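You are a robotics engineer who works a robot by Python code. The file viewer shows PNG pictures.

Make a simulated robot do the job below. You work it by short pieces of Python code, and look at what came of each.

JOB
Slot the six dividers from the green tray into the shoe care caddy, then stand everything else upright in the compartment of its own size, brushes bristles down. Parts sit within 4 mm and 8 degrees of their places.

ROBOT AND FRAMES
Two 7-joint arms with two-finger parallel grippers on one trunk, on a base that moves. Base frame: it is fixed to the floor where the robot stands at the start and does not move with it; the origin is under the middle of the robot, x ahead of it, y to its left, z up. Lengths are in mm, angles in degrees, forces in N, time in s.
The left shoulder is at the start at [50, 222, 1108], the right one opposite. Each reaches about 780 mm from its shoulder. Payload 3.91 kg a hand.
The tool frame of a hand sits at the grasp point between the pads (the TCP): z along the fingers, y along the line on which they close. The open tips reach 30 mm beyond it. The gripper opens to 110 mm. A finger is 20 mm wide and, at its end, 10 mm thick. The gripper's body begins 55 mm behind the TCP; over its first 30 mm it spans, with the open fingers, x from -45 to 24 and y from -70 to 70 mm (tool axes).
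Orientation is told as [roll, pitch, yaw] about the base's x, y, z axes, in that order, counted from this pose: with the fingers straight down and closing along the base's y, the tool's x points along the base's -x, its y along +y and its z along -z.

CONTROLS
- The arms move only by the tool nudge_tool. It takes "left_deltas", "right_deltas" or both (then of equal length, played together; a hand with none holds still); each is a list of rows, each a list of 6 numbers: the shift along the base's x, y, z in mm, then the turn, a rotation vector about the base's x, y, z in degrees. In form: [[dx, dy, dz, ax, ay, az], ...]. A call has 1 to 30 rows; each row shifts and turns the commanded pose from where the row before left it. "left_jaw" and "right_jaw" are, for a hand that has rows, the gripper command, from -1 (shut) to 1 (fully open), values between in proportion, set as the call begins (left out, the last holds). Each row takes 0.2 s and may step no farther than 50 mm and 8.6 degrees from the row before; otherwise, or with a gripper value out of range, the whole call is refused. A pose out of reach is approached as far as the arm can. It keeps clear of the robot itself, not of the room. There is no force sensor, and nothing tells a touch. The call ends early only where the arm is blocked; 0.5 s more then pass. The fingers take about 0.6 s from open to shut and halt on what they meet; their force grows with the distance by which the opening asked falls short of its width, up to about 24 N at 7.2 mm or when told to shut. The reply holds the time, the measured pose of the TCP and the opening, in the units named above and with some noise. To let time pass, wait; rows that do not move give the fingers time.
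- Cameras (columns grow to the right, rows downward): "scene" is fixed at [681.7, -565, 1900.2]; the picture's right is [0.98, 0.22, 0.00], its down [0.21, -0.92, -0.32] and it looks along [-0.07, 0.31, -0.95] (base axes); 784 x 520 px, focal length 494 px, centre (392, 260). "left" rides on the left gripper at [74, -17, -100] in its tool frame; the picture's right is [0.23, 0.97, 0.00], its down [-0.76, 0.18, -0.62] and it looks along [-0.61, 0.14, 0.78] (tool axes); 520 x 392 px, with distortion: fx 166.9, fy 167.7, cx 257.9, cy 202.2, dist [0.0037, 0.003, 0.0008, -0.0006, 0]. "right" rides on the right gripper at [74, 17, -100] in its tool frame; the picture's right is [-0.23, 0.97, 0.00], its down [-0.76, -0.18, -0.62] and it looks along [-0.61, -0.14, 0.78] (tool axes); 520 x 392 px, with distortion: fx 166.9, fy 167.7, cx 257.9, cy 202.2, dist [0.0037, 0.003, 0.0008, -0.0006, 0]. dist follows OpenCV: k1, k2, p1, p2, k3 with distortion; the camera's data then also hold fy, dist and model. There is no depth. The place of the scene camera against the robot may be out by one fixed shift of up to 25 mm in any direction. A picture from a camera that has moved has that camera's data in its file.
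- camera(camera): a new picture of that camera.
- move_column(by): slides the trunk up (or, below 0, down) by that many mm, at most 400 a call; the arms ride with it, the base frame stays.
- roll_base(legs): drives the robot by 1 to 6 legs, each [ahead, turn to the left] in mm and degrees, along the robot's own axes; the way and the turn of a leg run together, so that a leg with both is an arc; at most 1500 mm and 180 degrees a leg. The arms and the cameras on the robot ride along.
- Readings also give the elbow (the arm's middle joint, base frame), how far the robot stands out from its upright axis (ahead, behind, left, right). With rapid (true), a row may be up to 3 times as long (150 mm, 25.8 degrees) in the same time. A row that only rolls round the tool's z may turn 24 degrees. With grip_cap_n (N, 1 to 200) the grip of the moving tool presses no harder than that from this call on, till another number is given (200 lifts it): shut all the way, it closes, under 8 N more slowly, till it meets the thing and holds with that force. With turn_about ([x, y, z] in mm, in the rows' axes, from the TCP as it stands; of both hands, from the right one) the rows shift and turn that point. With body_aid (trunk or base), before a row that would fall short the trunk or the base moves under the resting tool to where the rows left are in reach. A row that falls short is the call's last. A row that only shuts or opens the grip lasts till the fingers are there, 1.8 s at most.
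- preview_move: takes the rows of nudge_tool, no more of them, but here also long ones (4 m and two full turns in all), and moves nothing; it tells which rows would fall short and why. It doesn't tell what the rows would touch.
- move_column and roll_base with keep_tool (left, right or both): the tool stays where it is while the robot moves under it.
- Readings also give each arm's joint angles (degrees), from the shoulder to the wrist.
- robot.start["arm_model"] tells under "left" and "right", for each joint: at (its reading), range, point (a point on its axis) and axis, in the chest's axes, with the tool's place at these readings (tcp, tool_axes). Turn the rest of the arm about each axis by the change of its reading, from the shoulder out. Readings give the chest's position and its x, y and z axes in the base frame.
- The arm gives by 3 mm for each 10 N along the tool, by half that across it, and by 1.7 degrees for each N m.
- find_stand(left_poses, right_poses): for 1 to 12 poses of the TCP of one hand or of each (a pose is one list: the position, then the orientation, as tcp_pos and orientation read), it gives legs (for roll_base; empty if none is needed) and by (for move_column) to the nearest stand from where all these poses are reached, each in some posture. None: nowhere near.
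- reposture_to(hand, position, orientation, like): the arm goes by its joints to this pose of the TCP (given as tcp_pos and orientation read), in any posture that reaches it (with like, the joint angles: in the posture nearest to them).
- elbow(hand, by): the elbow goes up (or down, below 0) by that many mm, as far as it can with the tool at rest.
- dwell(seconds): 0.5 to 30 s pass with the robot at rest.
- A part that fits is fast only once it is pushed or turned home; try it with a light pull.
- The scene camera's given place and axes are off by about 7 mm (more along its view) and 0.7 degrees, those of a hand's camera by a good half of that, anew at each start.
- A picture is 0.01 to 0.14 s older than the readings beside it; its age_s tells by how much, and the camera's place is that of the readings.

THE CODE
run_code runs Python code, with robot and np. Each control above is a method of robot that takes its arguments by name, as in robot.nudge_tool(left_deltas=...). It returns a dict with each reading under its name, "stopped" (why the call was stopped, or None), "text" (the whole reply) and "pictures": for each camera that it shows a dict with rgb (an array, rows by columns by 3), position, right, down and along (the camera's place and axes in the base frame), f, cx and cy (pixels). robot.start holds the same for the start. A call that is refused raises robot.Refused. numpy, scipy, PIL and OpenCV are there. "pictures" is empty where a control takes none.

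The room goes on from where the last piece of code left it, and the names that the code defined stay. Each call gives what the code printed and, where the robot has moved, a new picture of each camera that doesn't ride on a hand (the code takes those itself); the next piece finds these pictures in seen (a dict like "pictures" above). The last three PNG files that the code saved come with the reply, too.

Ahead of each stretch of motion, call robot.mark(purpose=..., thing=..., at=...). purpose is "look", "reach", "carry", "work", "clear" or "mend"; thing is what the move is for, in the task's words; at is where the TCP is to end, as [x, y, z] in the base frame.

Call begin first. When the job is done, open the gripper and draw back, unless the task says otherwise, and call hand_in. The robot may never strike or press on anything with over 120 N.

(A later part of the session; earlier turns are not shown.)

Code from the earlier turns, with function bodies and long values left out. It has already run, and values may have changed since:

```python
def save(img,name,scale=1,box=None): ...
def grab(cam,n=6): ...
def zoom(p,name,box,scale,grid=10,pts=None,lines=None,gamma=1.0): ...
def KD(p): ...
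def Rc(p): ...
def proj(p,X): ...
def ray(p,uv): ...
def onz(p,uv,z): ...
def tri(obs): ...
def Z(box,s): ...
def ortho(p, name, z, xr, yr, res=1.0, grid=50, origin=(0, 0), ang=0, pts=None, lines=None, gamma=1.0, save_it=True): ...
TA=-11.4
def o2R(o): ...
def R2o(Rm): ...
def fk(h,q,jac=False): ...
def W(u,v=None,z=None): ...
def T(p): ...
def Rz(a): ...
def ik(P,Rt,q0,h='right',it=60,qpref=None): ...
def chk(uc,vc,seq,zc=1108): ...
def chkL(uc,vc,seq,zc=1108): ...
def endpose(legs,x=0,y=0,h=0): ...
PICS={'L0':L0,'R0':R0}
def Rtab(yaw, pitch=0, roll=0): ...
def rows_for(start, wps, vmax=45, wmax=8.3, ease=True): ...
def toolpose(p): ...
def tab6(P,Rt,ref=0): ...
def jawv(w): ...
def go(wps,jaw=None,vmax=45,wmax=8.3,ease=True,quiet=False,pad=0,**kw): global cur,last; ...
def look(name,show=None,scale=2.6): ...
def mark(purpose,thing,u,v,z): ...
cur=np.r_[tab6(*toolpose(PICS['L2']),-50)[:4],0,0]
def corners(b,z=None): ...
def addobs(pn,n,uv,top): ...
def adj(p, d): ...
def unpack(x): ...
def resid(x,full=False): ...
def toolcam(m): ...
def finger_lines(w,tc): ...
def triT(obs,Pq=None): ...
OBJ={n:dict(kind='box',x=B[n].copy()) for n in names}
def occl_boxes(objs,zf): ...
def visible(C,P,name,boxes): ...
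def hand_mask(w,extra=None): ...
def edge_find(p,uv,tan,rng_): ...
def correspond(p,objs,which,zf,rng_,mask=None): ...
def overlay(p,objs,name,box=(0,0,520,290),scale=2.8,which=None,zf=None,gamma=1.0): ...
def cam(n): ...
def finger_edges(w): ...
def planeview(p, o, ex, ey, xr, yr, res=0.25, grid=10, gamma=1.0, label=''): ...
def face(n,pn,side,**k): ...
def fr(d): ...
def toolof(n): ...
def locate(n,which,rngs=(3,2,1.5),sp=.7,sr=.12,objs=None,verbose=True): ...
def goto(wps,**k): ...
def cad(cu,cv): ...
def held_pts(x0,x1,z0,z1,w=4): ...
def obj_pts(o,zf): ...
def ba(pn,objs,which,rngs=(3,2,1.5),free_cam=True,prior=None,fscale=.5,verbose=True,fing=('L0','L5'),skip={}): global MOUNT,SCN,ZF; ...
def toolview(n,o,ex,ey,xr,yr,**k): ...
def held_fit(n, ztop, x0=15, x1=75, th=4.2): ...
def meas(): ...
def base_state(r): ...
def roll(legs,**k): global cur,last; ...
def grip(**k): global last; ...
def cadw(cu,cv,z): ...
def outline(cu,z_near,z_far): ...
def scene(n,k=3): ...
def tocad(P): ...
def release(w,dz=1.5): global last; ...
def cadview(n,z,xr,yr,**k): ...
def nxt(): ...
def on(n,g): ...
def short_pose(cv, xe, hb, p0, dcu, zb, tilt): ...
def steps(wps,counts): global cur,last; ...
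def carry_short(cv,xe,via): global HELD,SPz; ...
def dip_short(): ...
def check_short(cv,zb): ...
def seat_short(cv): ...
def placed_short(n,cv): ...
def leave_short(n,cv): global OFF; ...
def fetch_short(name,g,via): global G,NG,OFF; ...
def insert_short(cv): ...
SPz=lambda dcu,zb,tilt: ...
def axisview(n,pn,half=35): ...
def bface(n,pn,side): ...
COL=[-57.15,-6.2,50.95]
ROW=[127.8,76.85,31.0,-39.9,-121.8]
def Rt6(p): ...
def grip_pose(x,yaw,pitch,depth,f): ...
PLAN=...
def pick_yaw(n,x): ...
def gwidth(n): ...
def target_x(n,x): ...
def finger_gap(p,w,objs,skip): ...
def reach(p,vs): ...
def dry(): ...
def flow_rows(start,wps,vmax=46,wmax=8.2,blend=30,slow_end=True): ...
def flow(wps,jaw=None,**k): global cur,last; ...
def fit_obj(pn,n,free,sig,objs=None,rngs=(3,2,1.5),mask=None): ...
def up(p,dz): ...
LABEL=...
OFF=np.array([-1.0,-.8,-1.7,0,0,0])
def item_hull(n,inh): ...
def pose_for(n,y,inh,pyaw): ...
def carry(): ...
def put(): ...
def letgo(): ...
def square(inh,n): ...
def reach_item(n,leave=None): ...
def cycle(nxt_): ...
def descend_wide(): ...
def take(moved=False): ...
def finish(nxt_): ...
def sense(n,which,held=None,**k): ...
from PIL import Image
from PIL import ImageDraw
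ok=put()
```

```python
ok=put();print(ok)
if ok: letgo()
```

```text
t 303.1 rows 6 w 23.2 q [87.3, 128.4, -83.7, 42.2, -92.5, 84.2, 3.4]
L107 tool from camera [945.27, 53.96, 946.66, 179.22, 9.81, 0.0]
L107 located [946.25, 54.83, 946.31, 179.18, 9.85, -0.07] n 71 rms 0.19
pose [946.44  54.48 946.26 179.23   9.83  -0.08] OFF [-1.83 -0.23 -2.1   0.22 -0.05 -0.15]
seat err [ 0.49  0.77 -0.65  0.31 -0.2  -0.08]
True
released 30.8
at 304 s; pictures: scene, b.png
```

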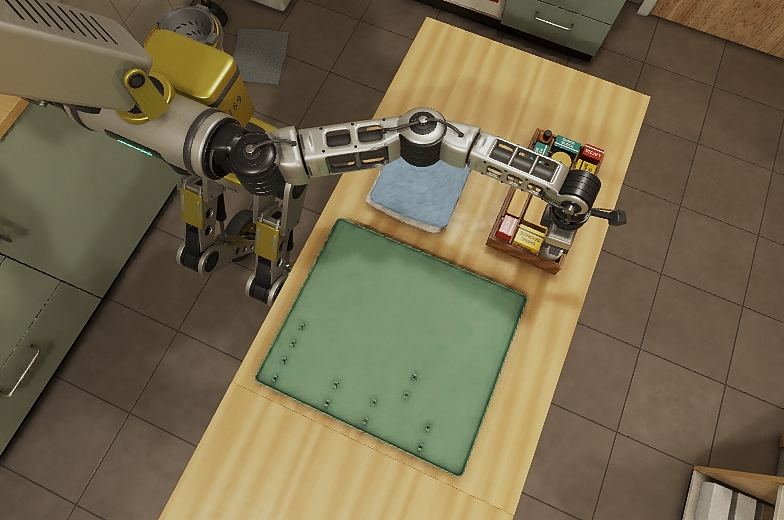

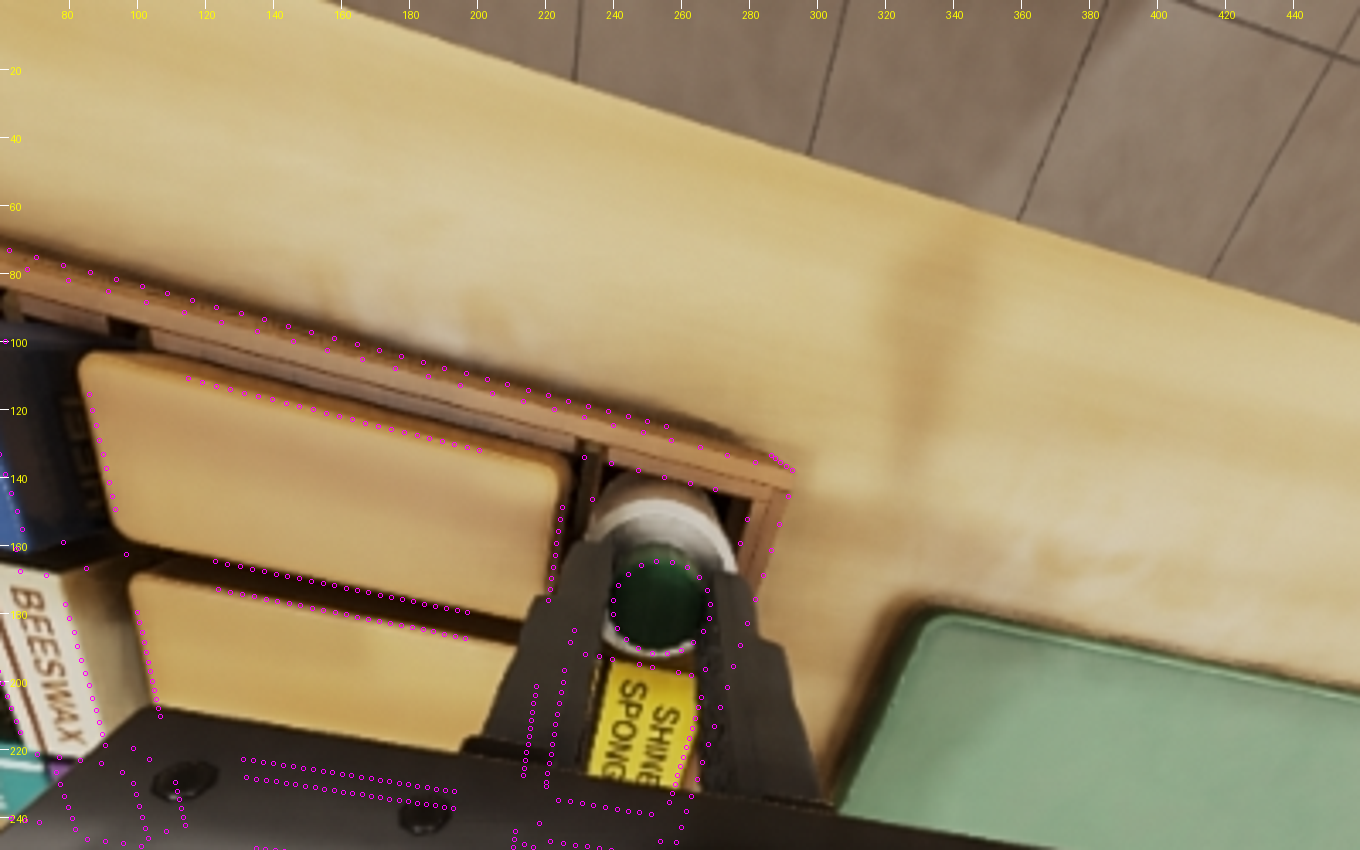

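```python
print(OBJ['bees'],OBJ['blue'],OBJ['purple'])
import cv2
def rect(pn,z,xr,yr,s=6):
    xs=np.arange(xr[0],xr[1],1/s);ys=np.arange(yr[1],yr[0],-1/s);X,Y=np.meshgrid(xs,ys)
    c=OBJ['caddy']['x'];P=np.stack([X.ravel(),Y.ravel(),np.full(X.size,z)],1)@Rz(c[2]).T+[c[0],c[1],0]
    Pw=P@Rz(TA).T
    uv=proj(cam(pn),Pw)
    return cv2.remap(PICS[pn]['rgb'].astype(np.float32),uv[:,0].reshape(X.shape).astype(np.float32),uv[:,1].reshape(X.shape).astype(np.float32),cv2.INTER_CUBIC).clip(0,255).astype(np.uint8)
print(W(np.array([900.,100,900])),np.array([900.,100,900])@Rz(TA).T)
def sheet(n,pns,z=None,pad=12,s=6,ncol=3,file='a.png'):
    P=PLAN[n];x=OBJ[n]['x'];z=z or x[5];cx,cy=COL[P['c']],ROW[P['r']]
    if OBJ[n]['kind']=='cyl':hx=hy=x[4]
    else:
        hx,hy=(x[3]/2,x[4]/2) if abs(np.cos(np.radians(x[2])))>.7 else (x[4]/2,x[3]/2)
    xr=(cx-hx-pad,cx+hx+pad);yr=(cy-hy-pad,cy+hy+pad);T_=[]
    for pn in pns:
        im=Image.fromarray(rect(pn,z,xr,yr,s));d=ImageDraw.Draw(im);bx=[pad*s,pad*s,(pad+2*hx)*s,(pad+2*hy)*s]
        (d.ellipse if OBJ[n]['kind']=='cyl' else d.rectangle)(bx,outline=(255,0,255));d.text((2,2),pn,fill=(255,255,255));T_.append(np.array(im))
    while len(T_)%ncol:T_.append(T_[0]*0)
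    im=np.concatenate([np.concatenate(T_[i:i+ncol],1) for i in range(0,len(T_),ncol)],0);Image.fromarray(im).save(file);return im
sheet('bees',['L78','L81','L82','L85','L86','L89','L90','L93','L94','L106','L107','S_pre']);
```

```text
{'kind': 'box', 'x': array([896.78, 207.39, 178.92,  56.5 ,  20.6 , 916.  ]), 'nn': [12, 4], 'zb': 851.3} {'kind': 'box', 'x': array([953.92, 206.31,  -1.08,  42.1 ,  20.5 , 920.7 ]), 'nn': [9, 4], 'zb': 851.3} {'kind': 'box', 'x': array([845.84, 208.35,  -1.08,  30.3 ,  20.4 , 910.7 ]), 'nn': [6, 4], 'zb': 851.3}
[902.01 -79.86 900.  ] [902.01 -79.86 900.  ]
at 304 s; pictures: a.png
```

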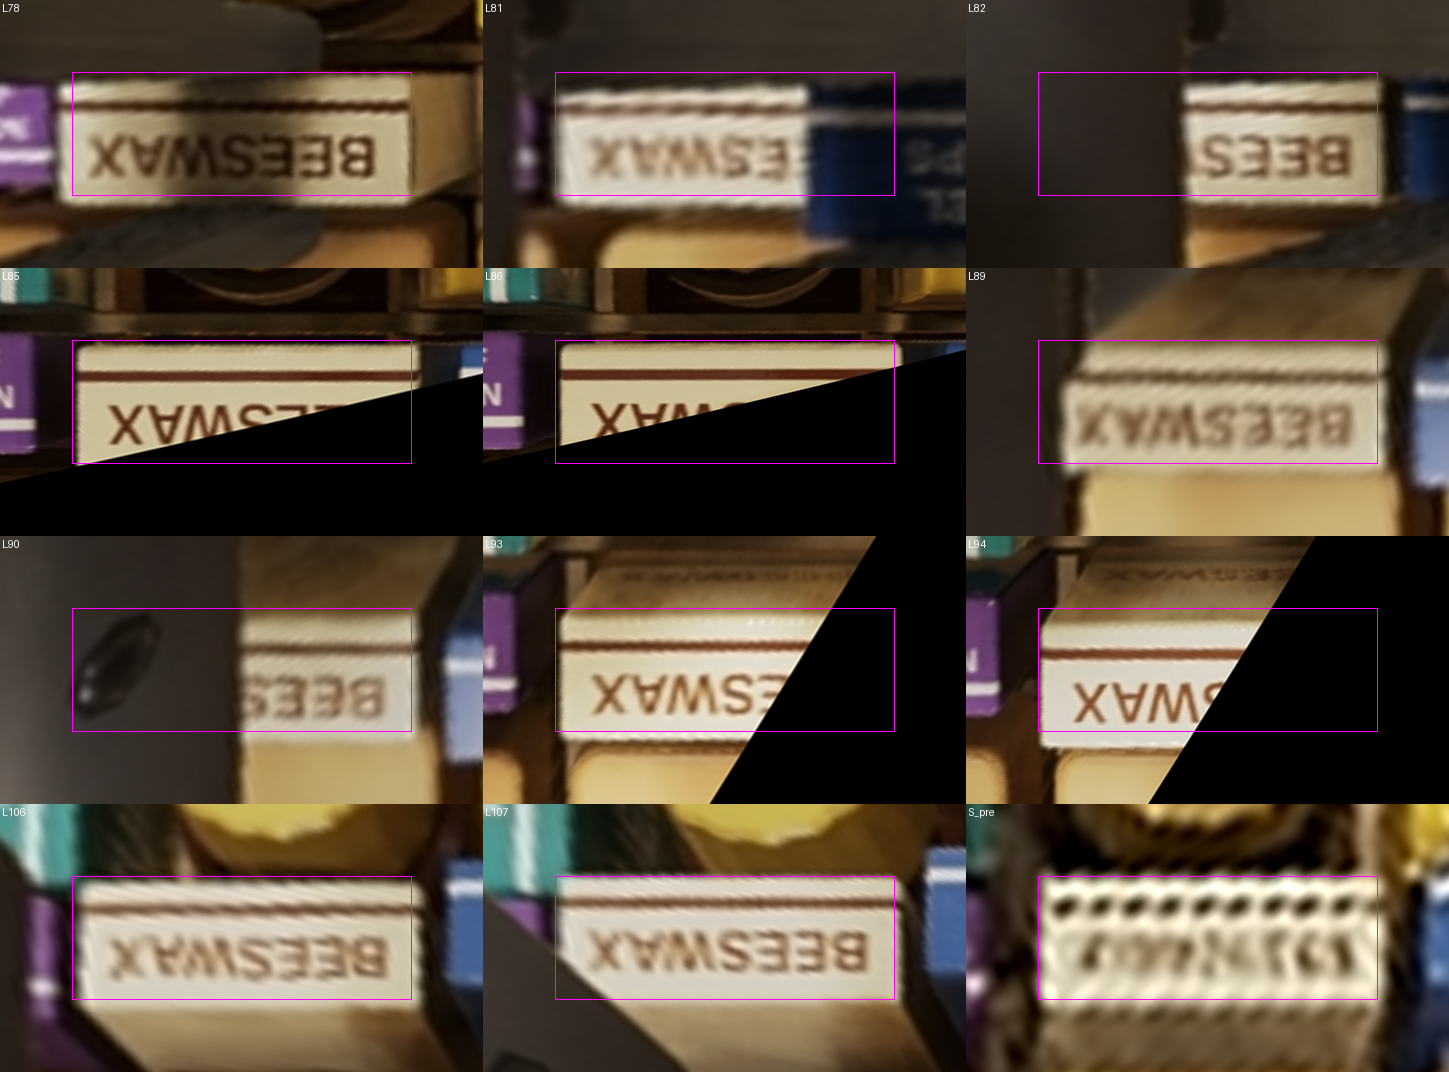

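```python
here=cur+OFF;k=up(here,985-here[2]);end=np.array([760,-110,1030,165,0,0.]);m=k+(end-k)*40/np.linalg.norm((end-k)[:3])
rows=flow_rows(cur,[w-OFF for w in [k,m,end]],blend=15);pv=robot.preview_move(left_deltas=rows[:30])['text'];print(len(rows),pv)
if 'every row' in pv:
    mark('clear',LABEL['bottW'],*end[:3]);flow([k,m],blend=15,slow_end=False);flow([end],jaw=110)
    pn=nxt();look(pn);p=scene('S_end',6)
    zoom(p,'a.png',(470,115,620,285),7,None)
    Image.fromarray(PICS[pn]['rgb'].astype(np.uint8)).resize((1300,980),Image.LANCZOS).save('b.png')
```

```text
9 every row is in reach
t 304.7 rows 3 w 30.8 q [82.4, 133.7, -76.5, 56.4, -91.9, 91.5, 10.2]
t 306.8 rows 8 w 110.1 q [81.0, 141.1, -67.9, 102.3, -79.4, 104.7, 39.3]
L108 tool from camera [758.64, -109.73, 1029.85, 165.17, -0.17, -0.23]
at 307 s; pictures: scene, a.png, b.png
```

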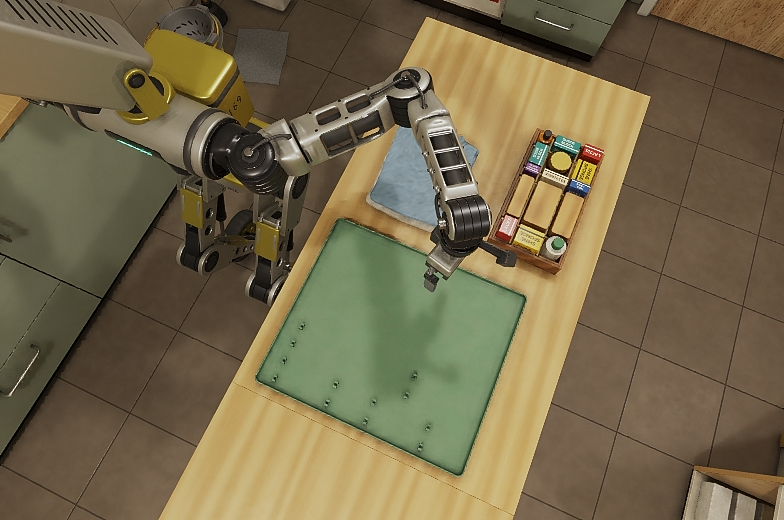

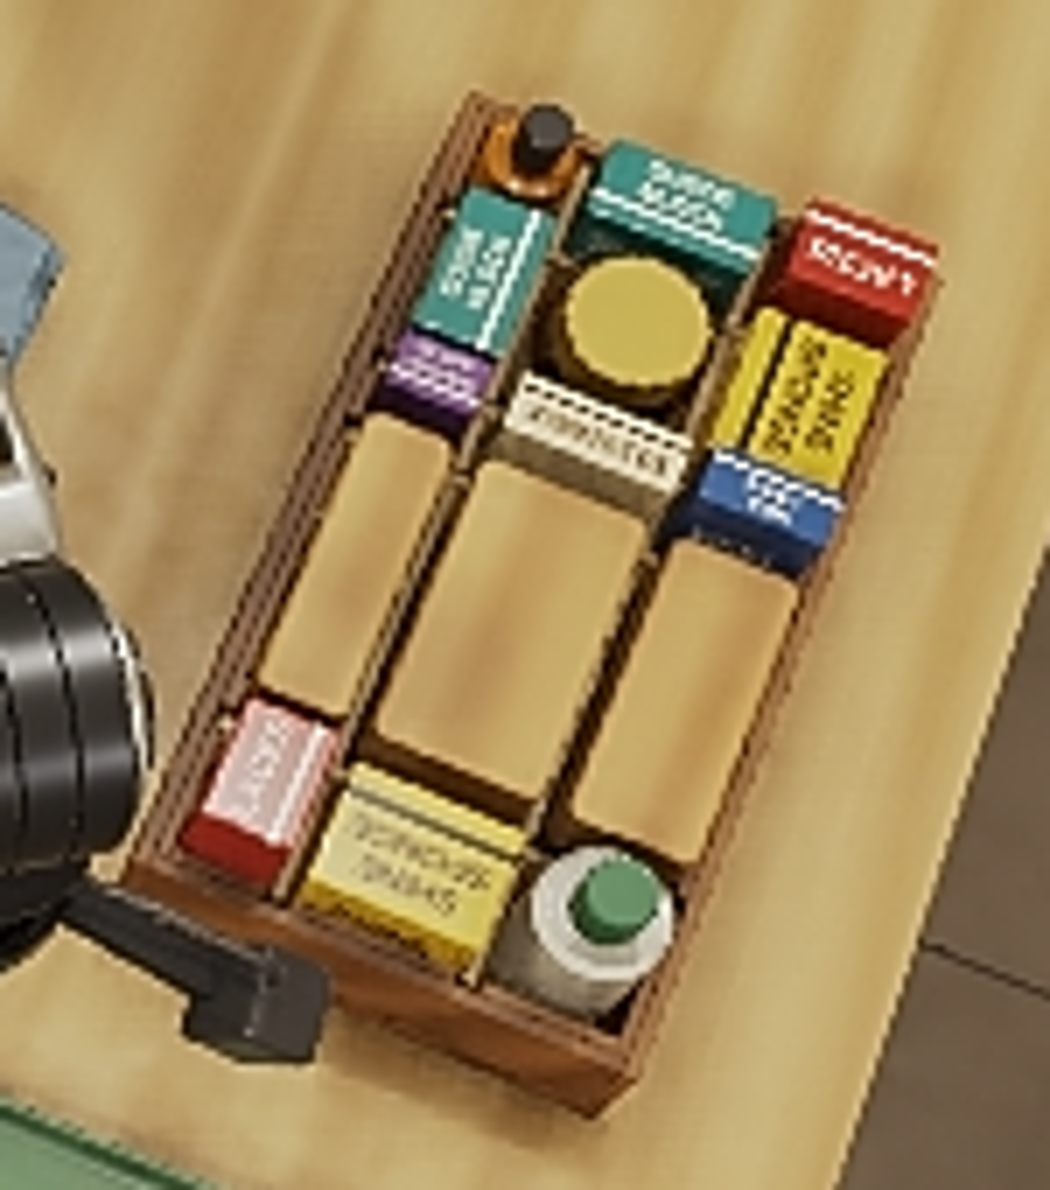

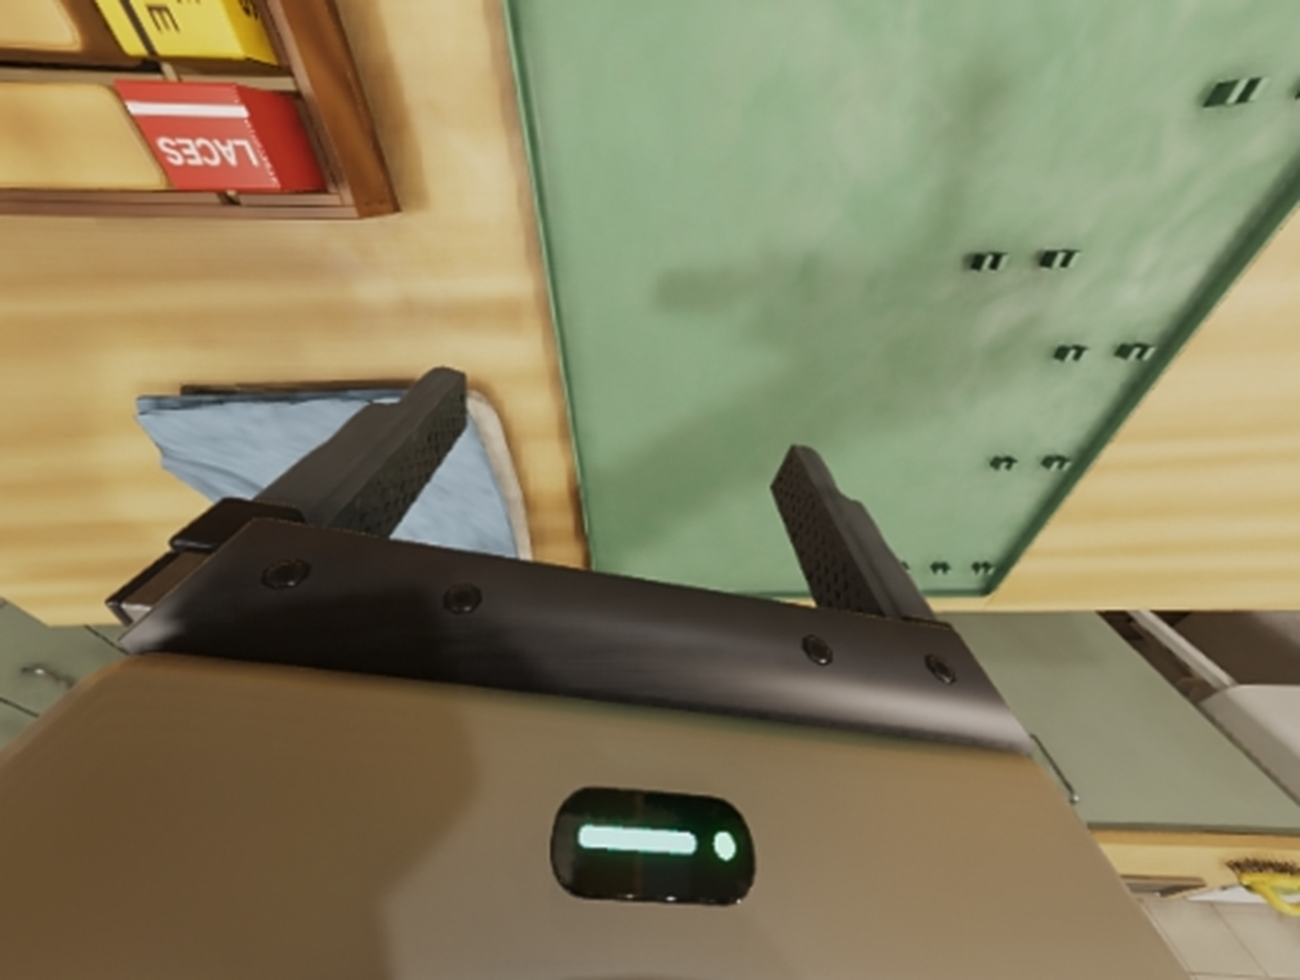

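```python
p=cam('S_end');box=(475,118,615,282);s=7
im=Image.fromarray(PICS['S_end']['rgb'][box[1]:box[3],box[0]:box[2]].clip(0,255).astype(np.uint8)).resize(((box[2]-box[0])*s,(box[3]-box[1])*s),Image.BICUBIC);d=ImageDraw.Draw(im)
for n in list(PLAN)+['caddy']:
    x=OBJ[n]['x']
    if OBJ[n]['kind']=='cyl': t=np.linspace(0,2*np.pi,30);Q=np.c_[x[0]+x[4]*np.cos(t),x[1]+x[4]*np.sin(t),np.full(30,x[5])]
    else: Q=np.array([[sx*x[3]/2,sy*x[4]/2,0] for sx,sy in[(1,1),(1,-1),(-1,-1),(-1,1),(1,1)]])@Rz(x[2]).T+[x[0],x[1],x[5]]
    uv=proj(p,Q@Rz(TA).T);d.line([((u-box[0]+.5)*s,(v-box[1]+.5)*s) for u,v in uv[:,:2]],fill=(255,0,255))
im.save('a.png')
ims=[sheet('purple',['L85','L86','L93','L94','S_end'],ncol=5,s=4,file='t.jpg'),sheet('blue',['L89','L90','L106','L107','S_end'],ncol=5,s=4,file='t.jpg'),sheet('laces1',['L93','L94','S_end'],ncol=3,s=4,file='t.jpg'),sheet('suede1',['L89','L93','L94','S_end'],ncol=4,s=4,file='t.jpg'),sheet('laces2',['L108','S_end'],ncol=2,s=4,file='t.jpg')]
Wd=max(i.shape[1] for i in ims);Image.fromarray(np.concatenate([np.pad(i,((0,4),(0,Wd-i.shape[1]),(0,0))) for i in ims],0)).save('b.png')
s0=robot.start['pictures']['scene']['rgb'];s1=PICS['S_end']['rgb'].clip(0,255).astype(np.uint8)
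Image.fromarray(np.concatenate([s0,s1],1)).save('c.png')
```

```text
at 307 s; pictures: a.png, b.png, c.png
```

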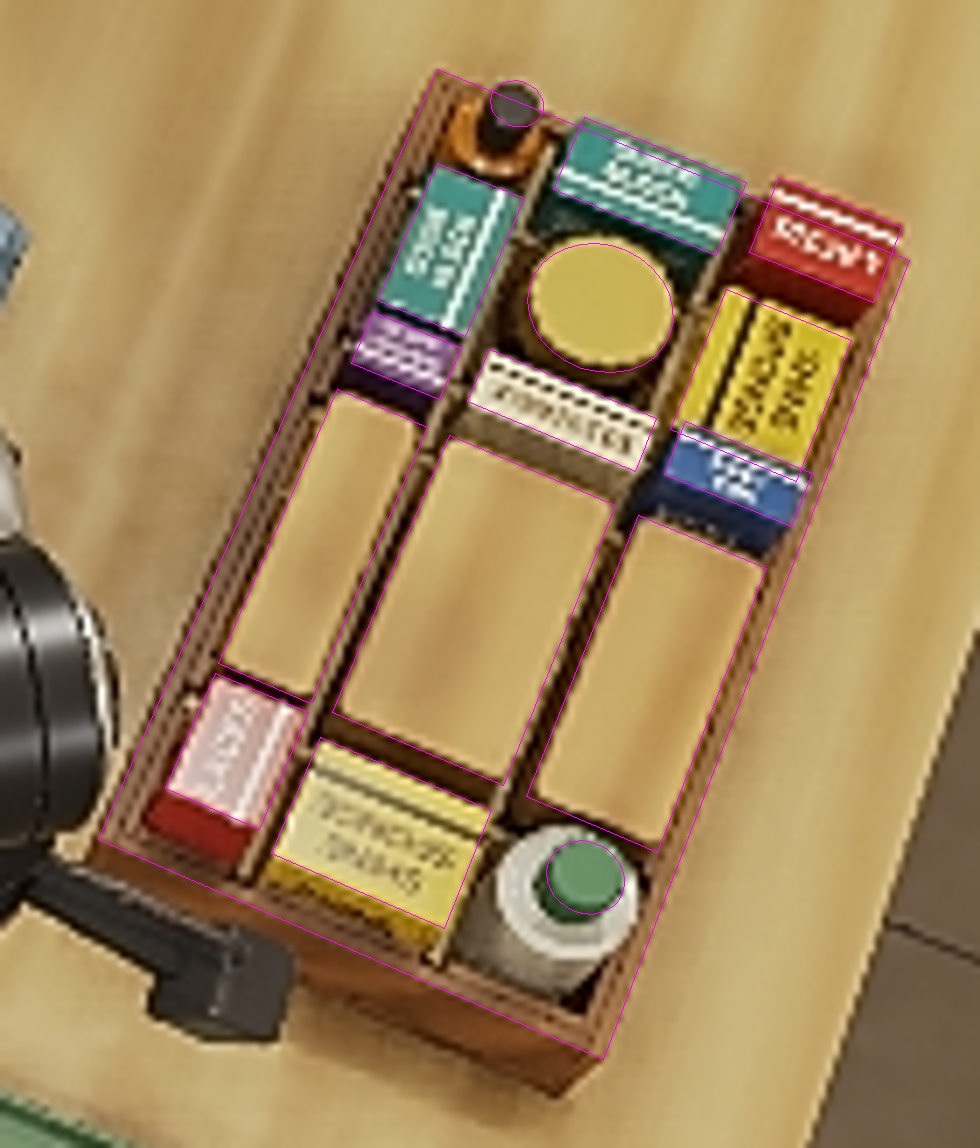

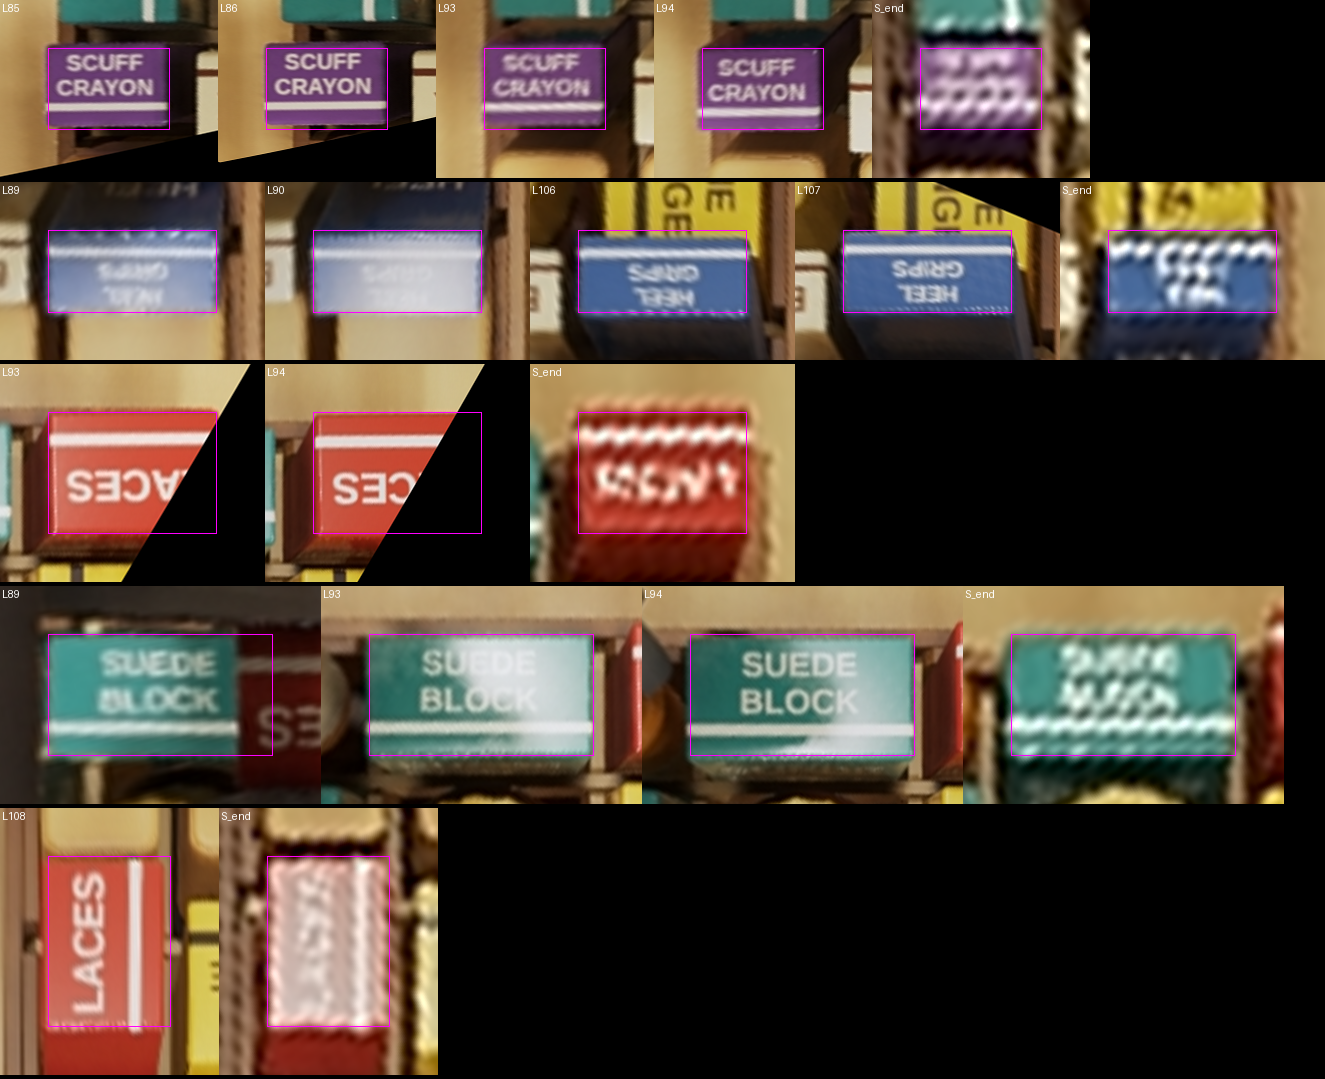

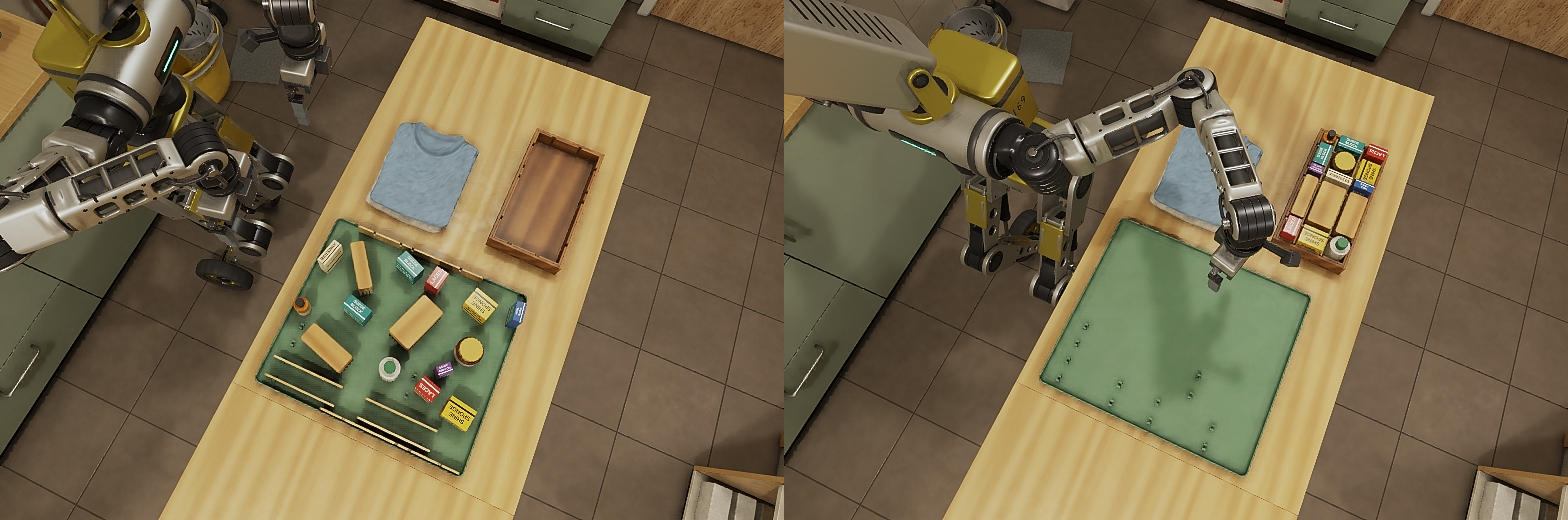

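Request:
hand_in()

```text
Handed in.
```

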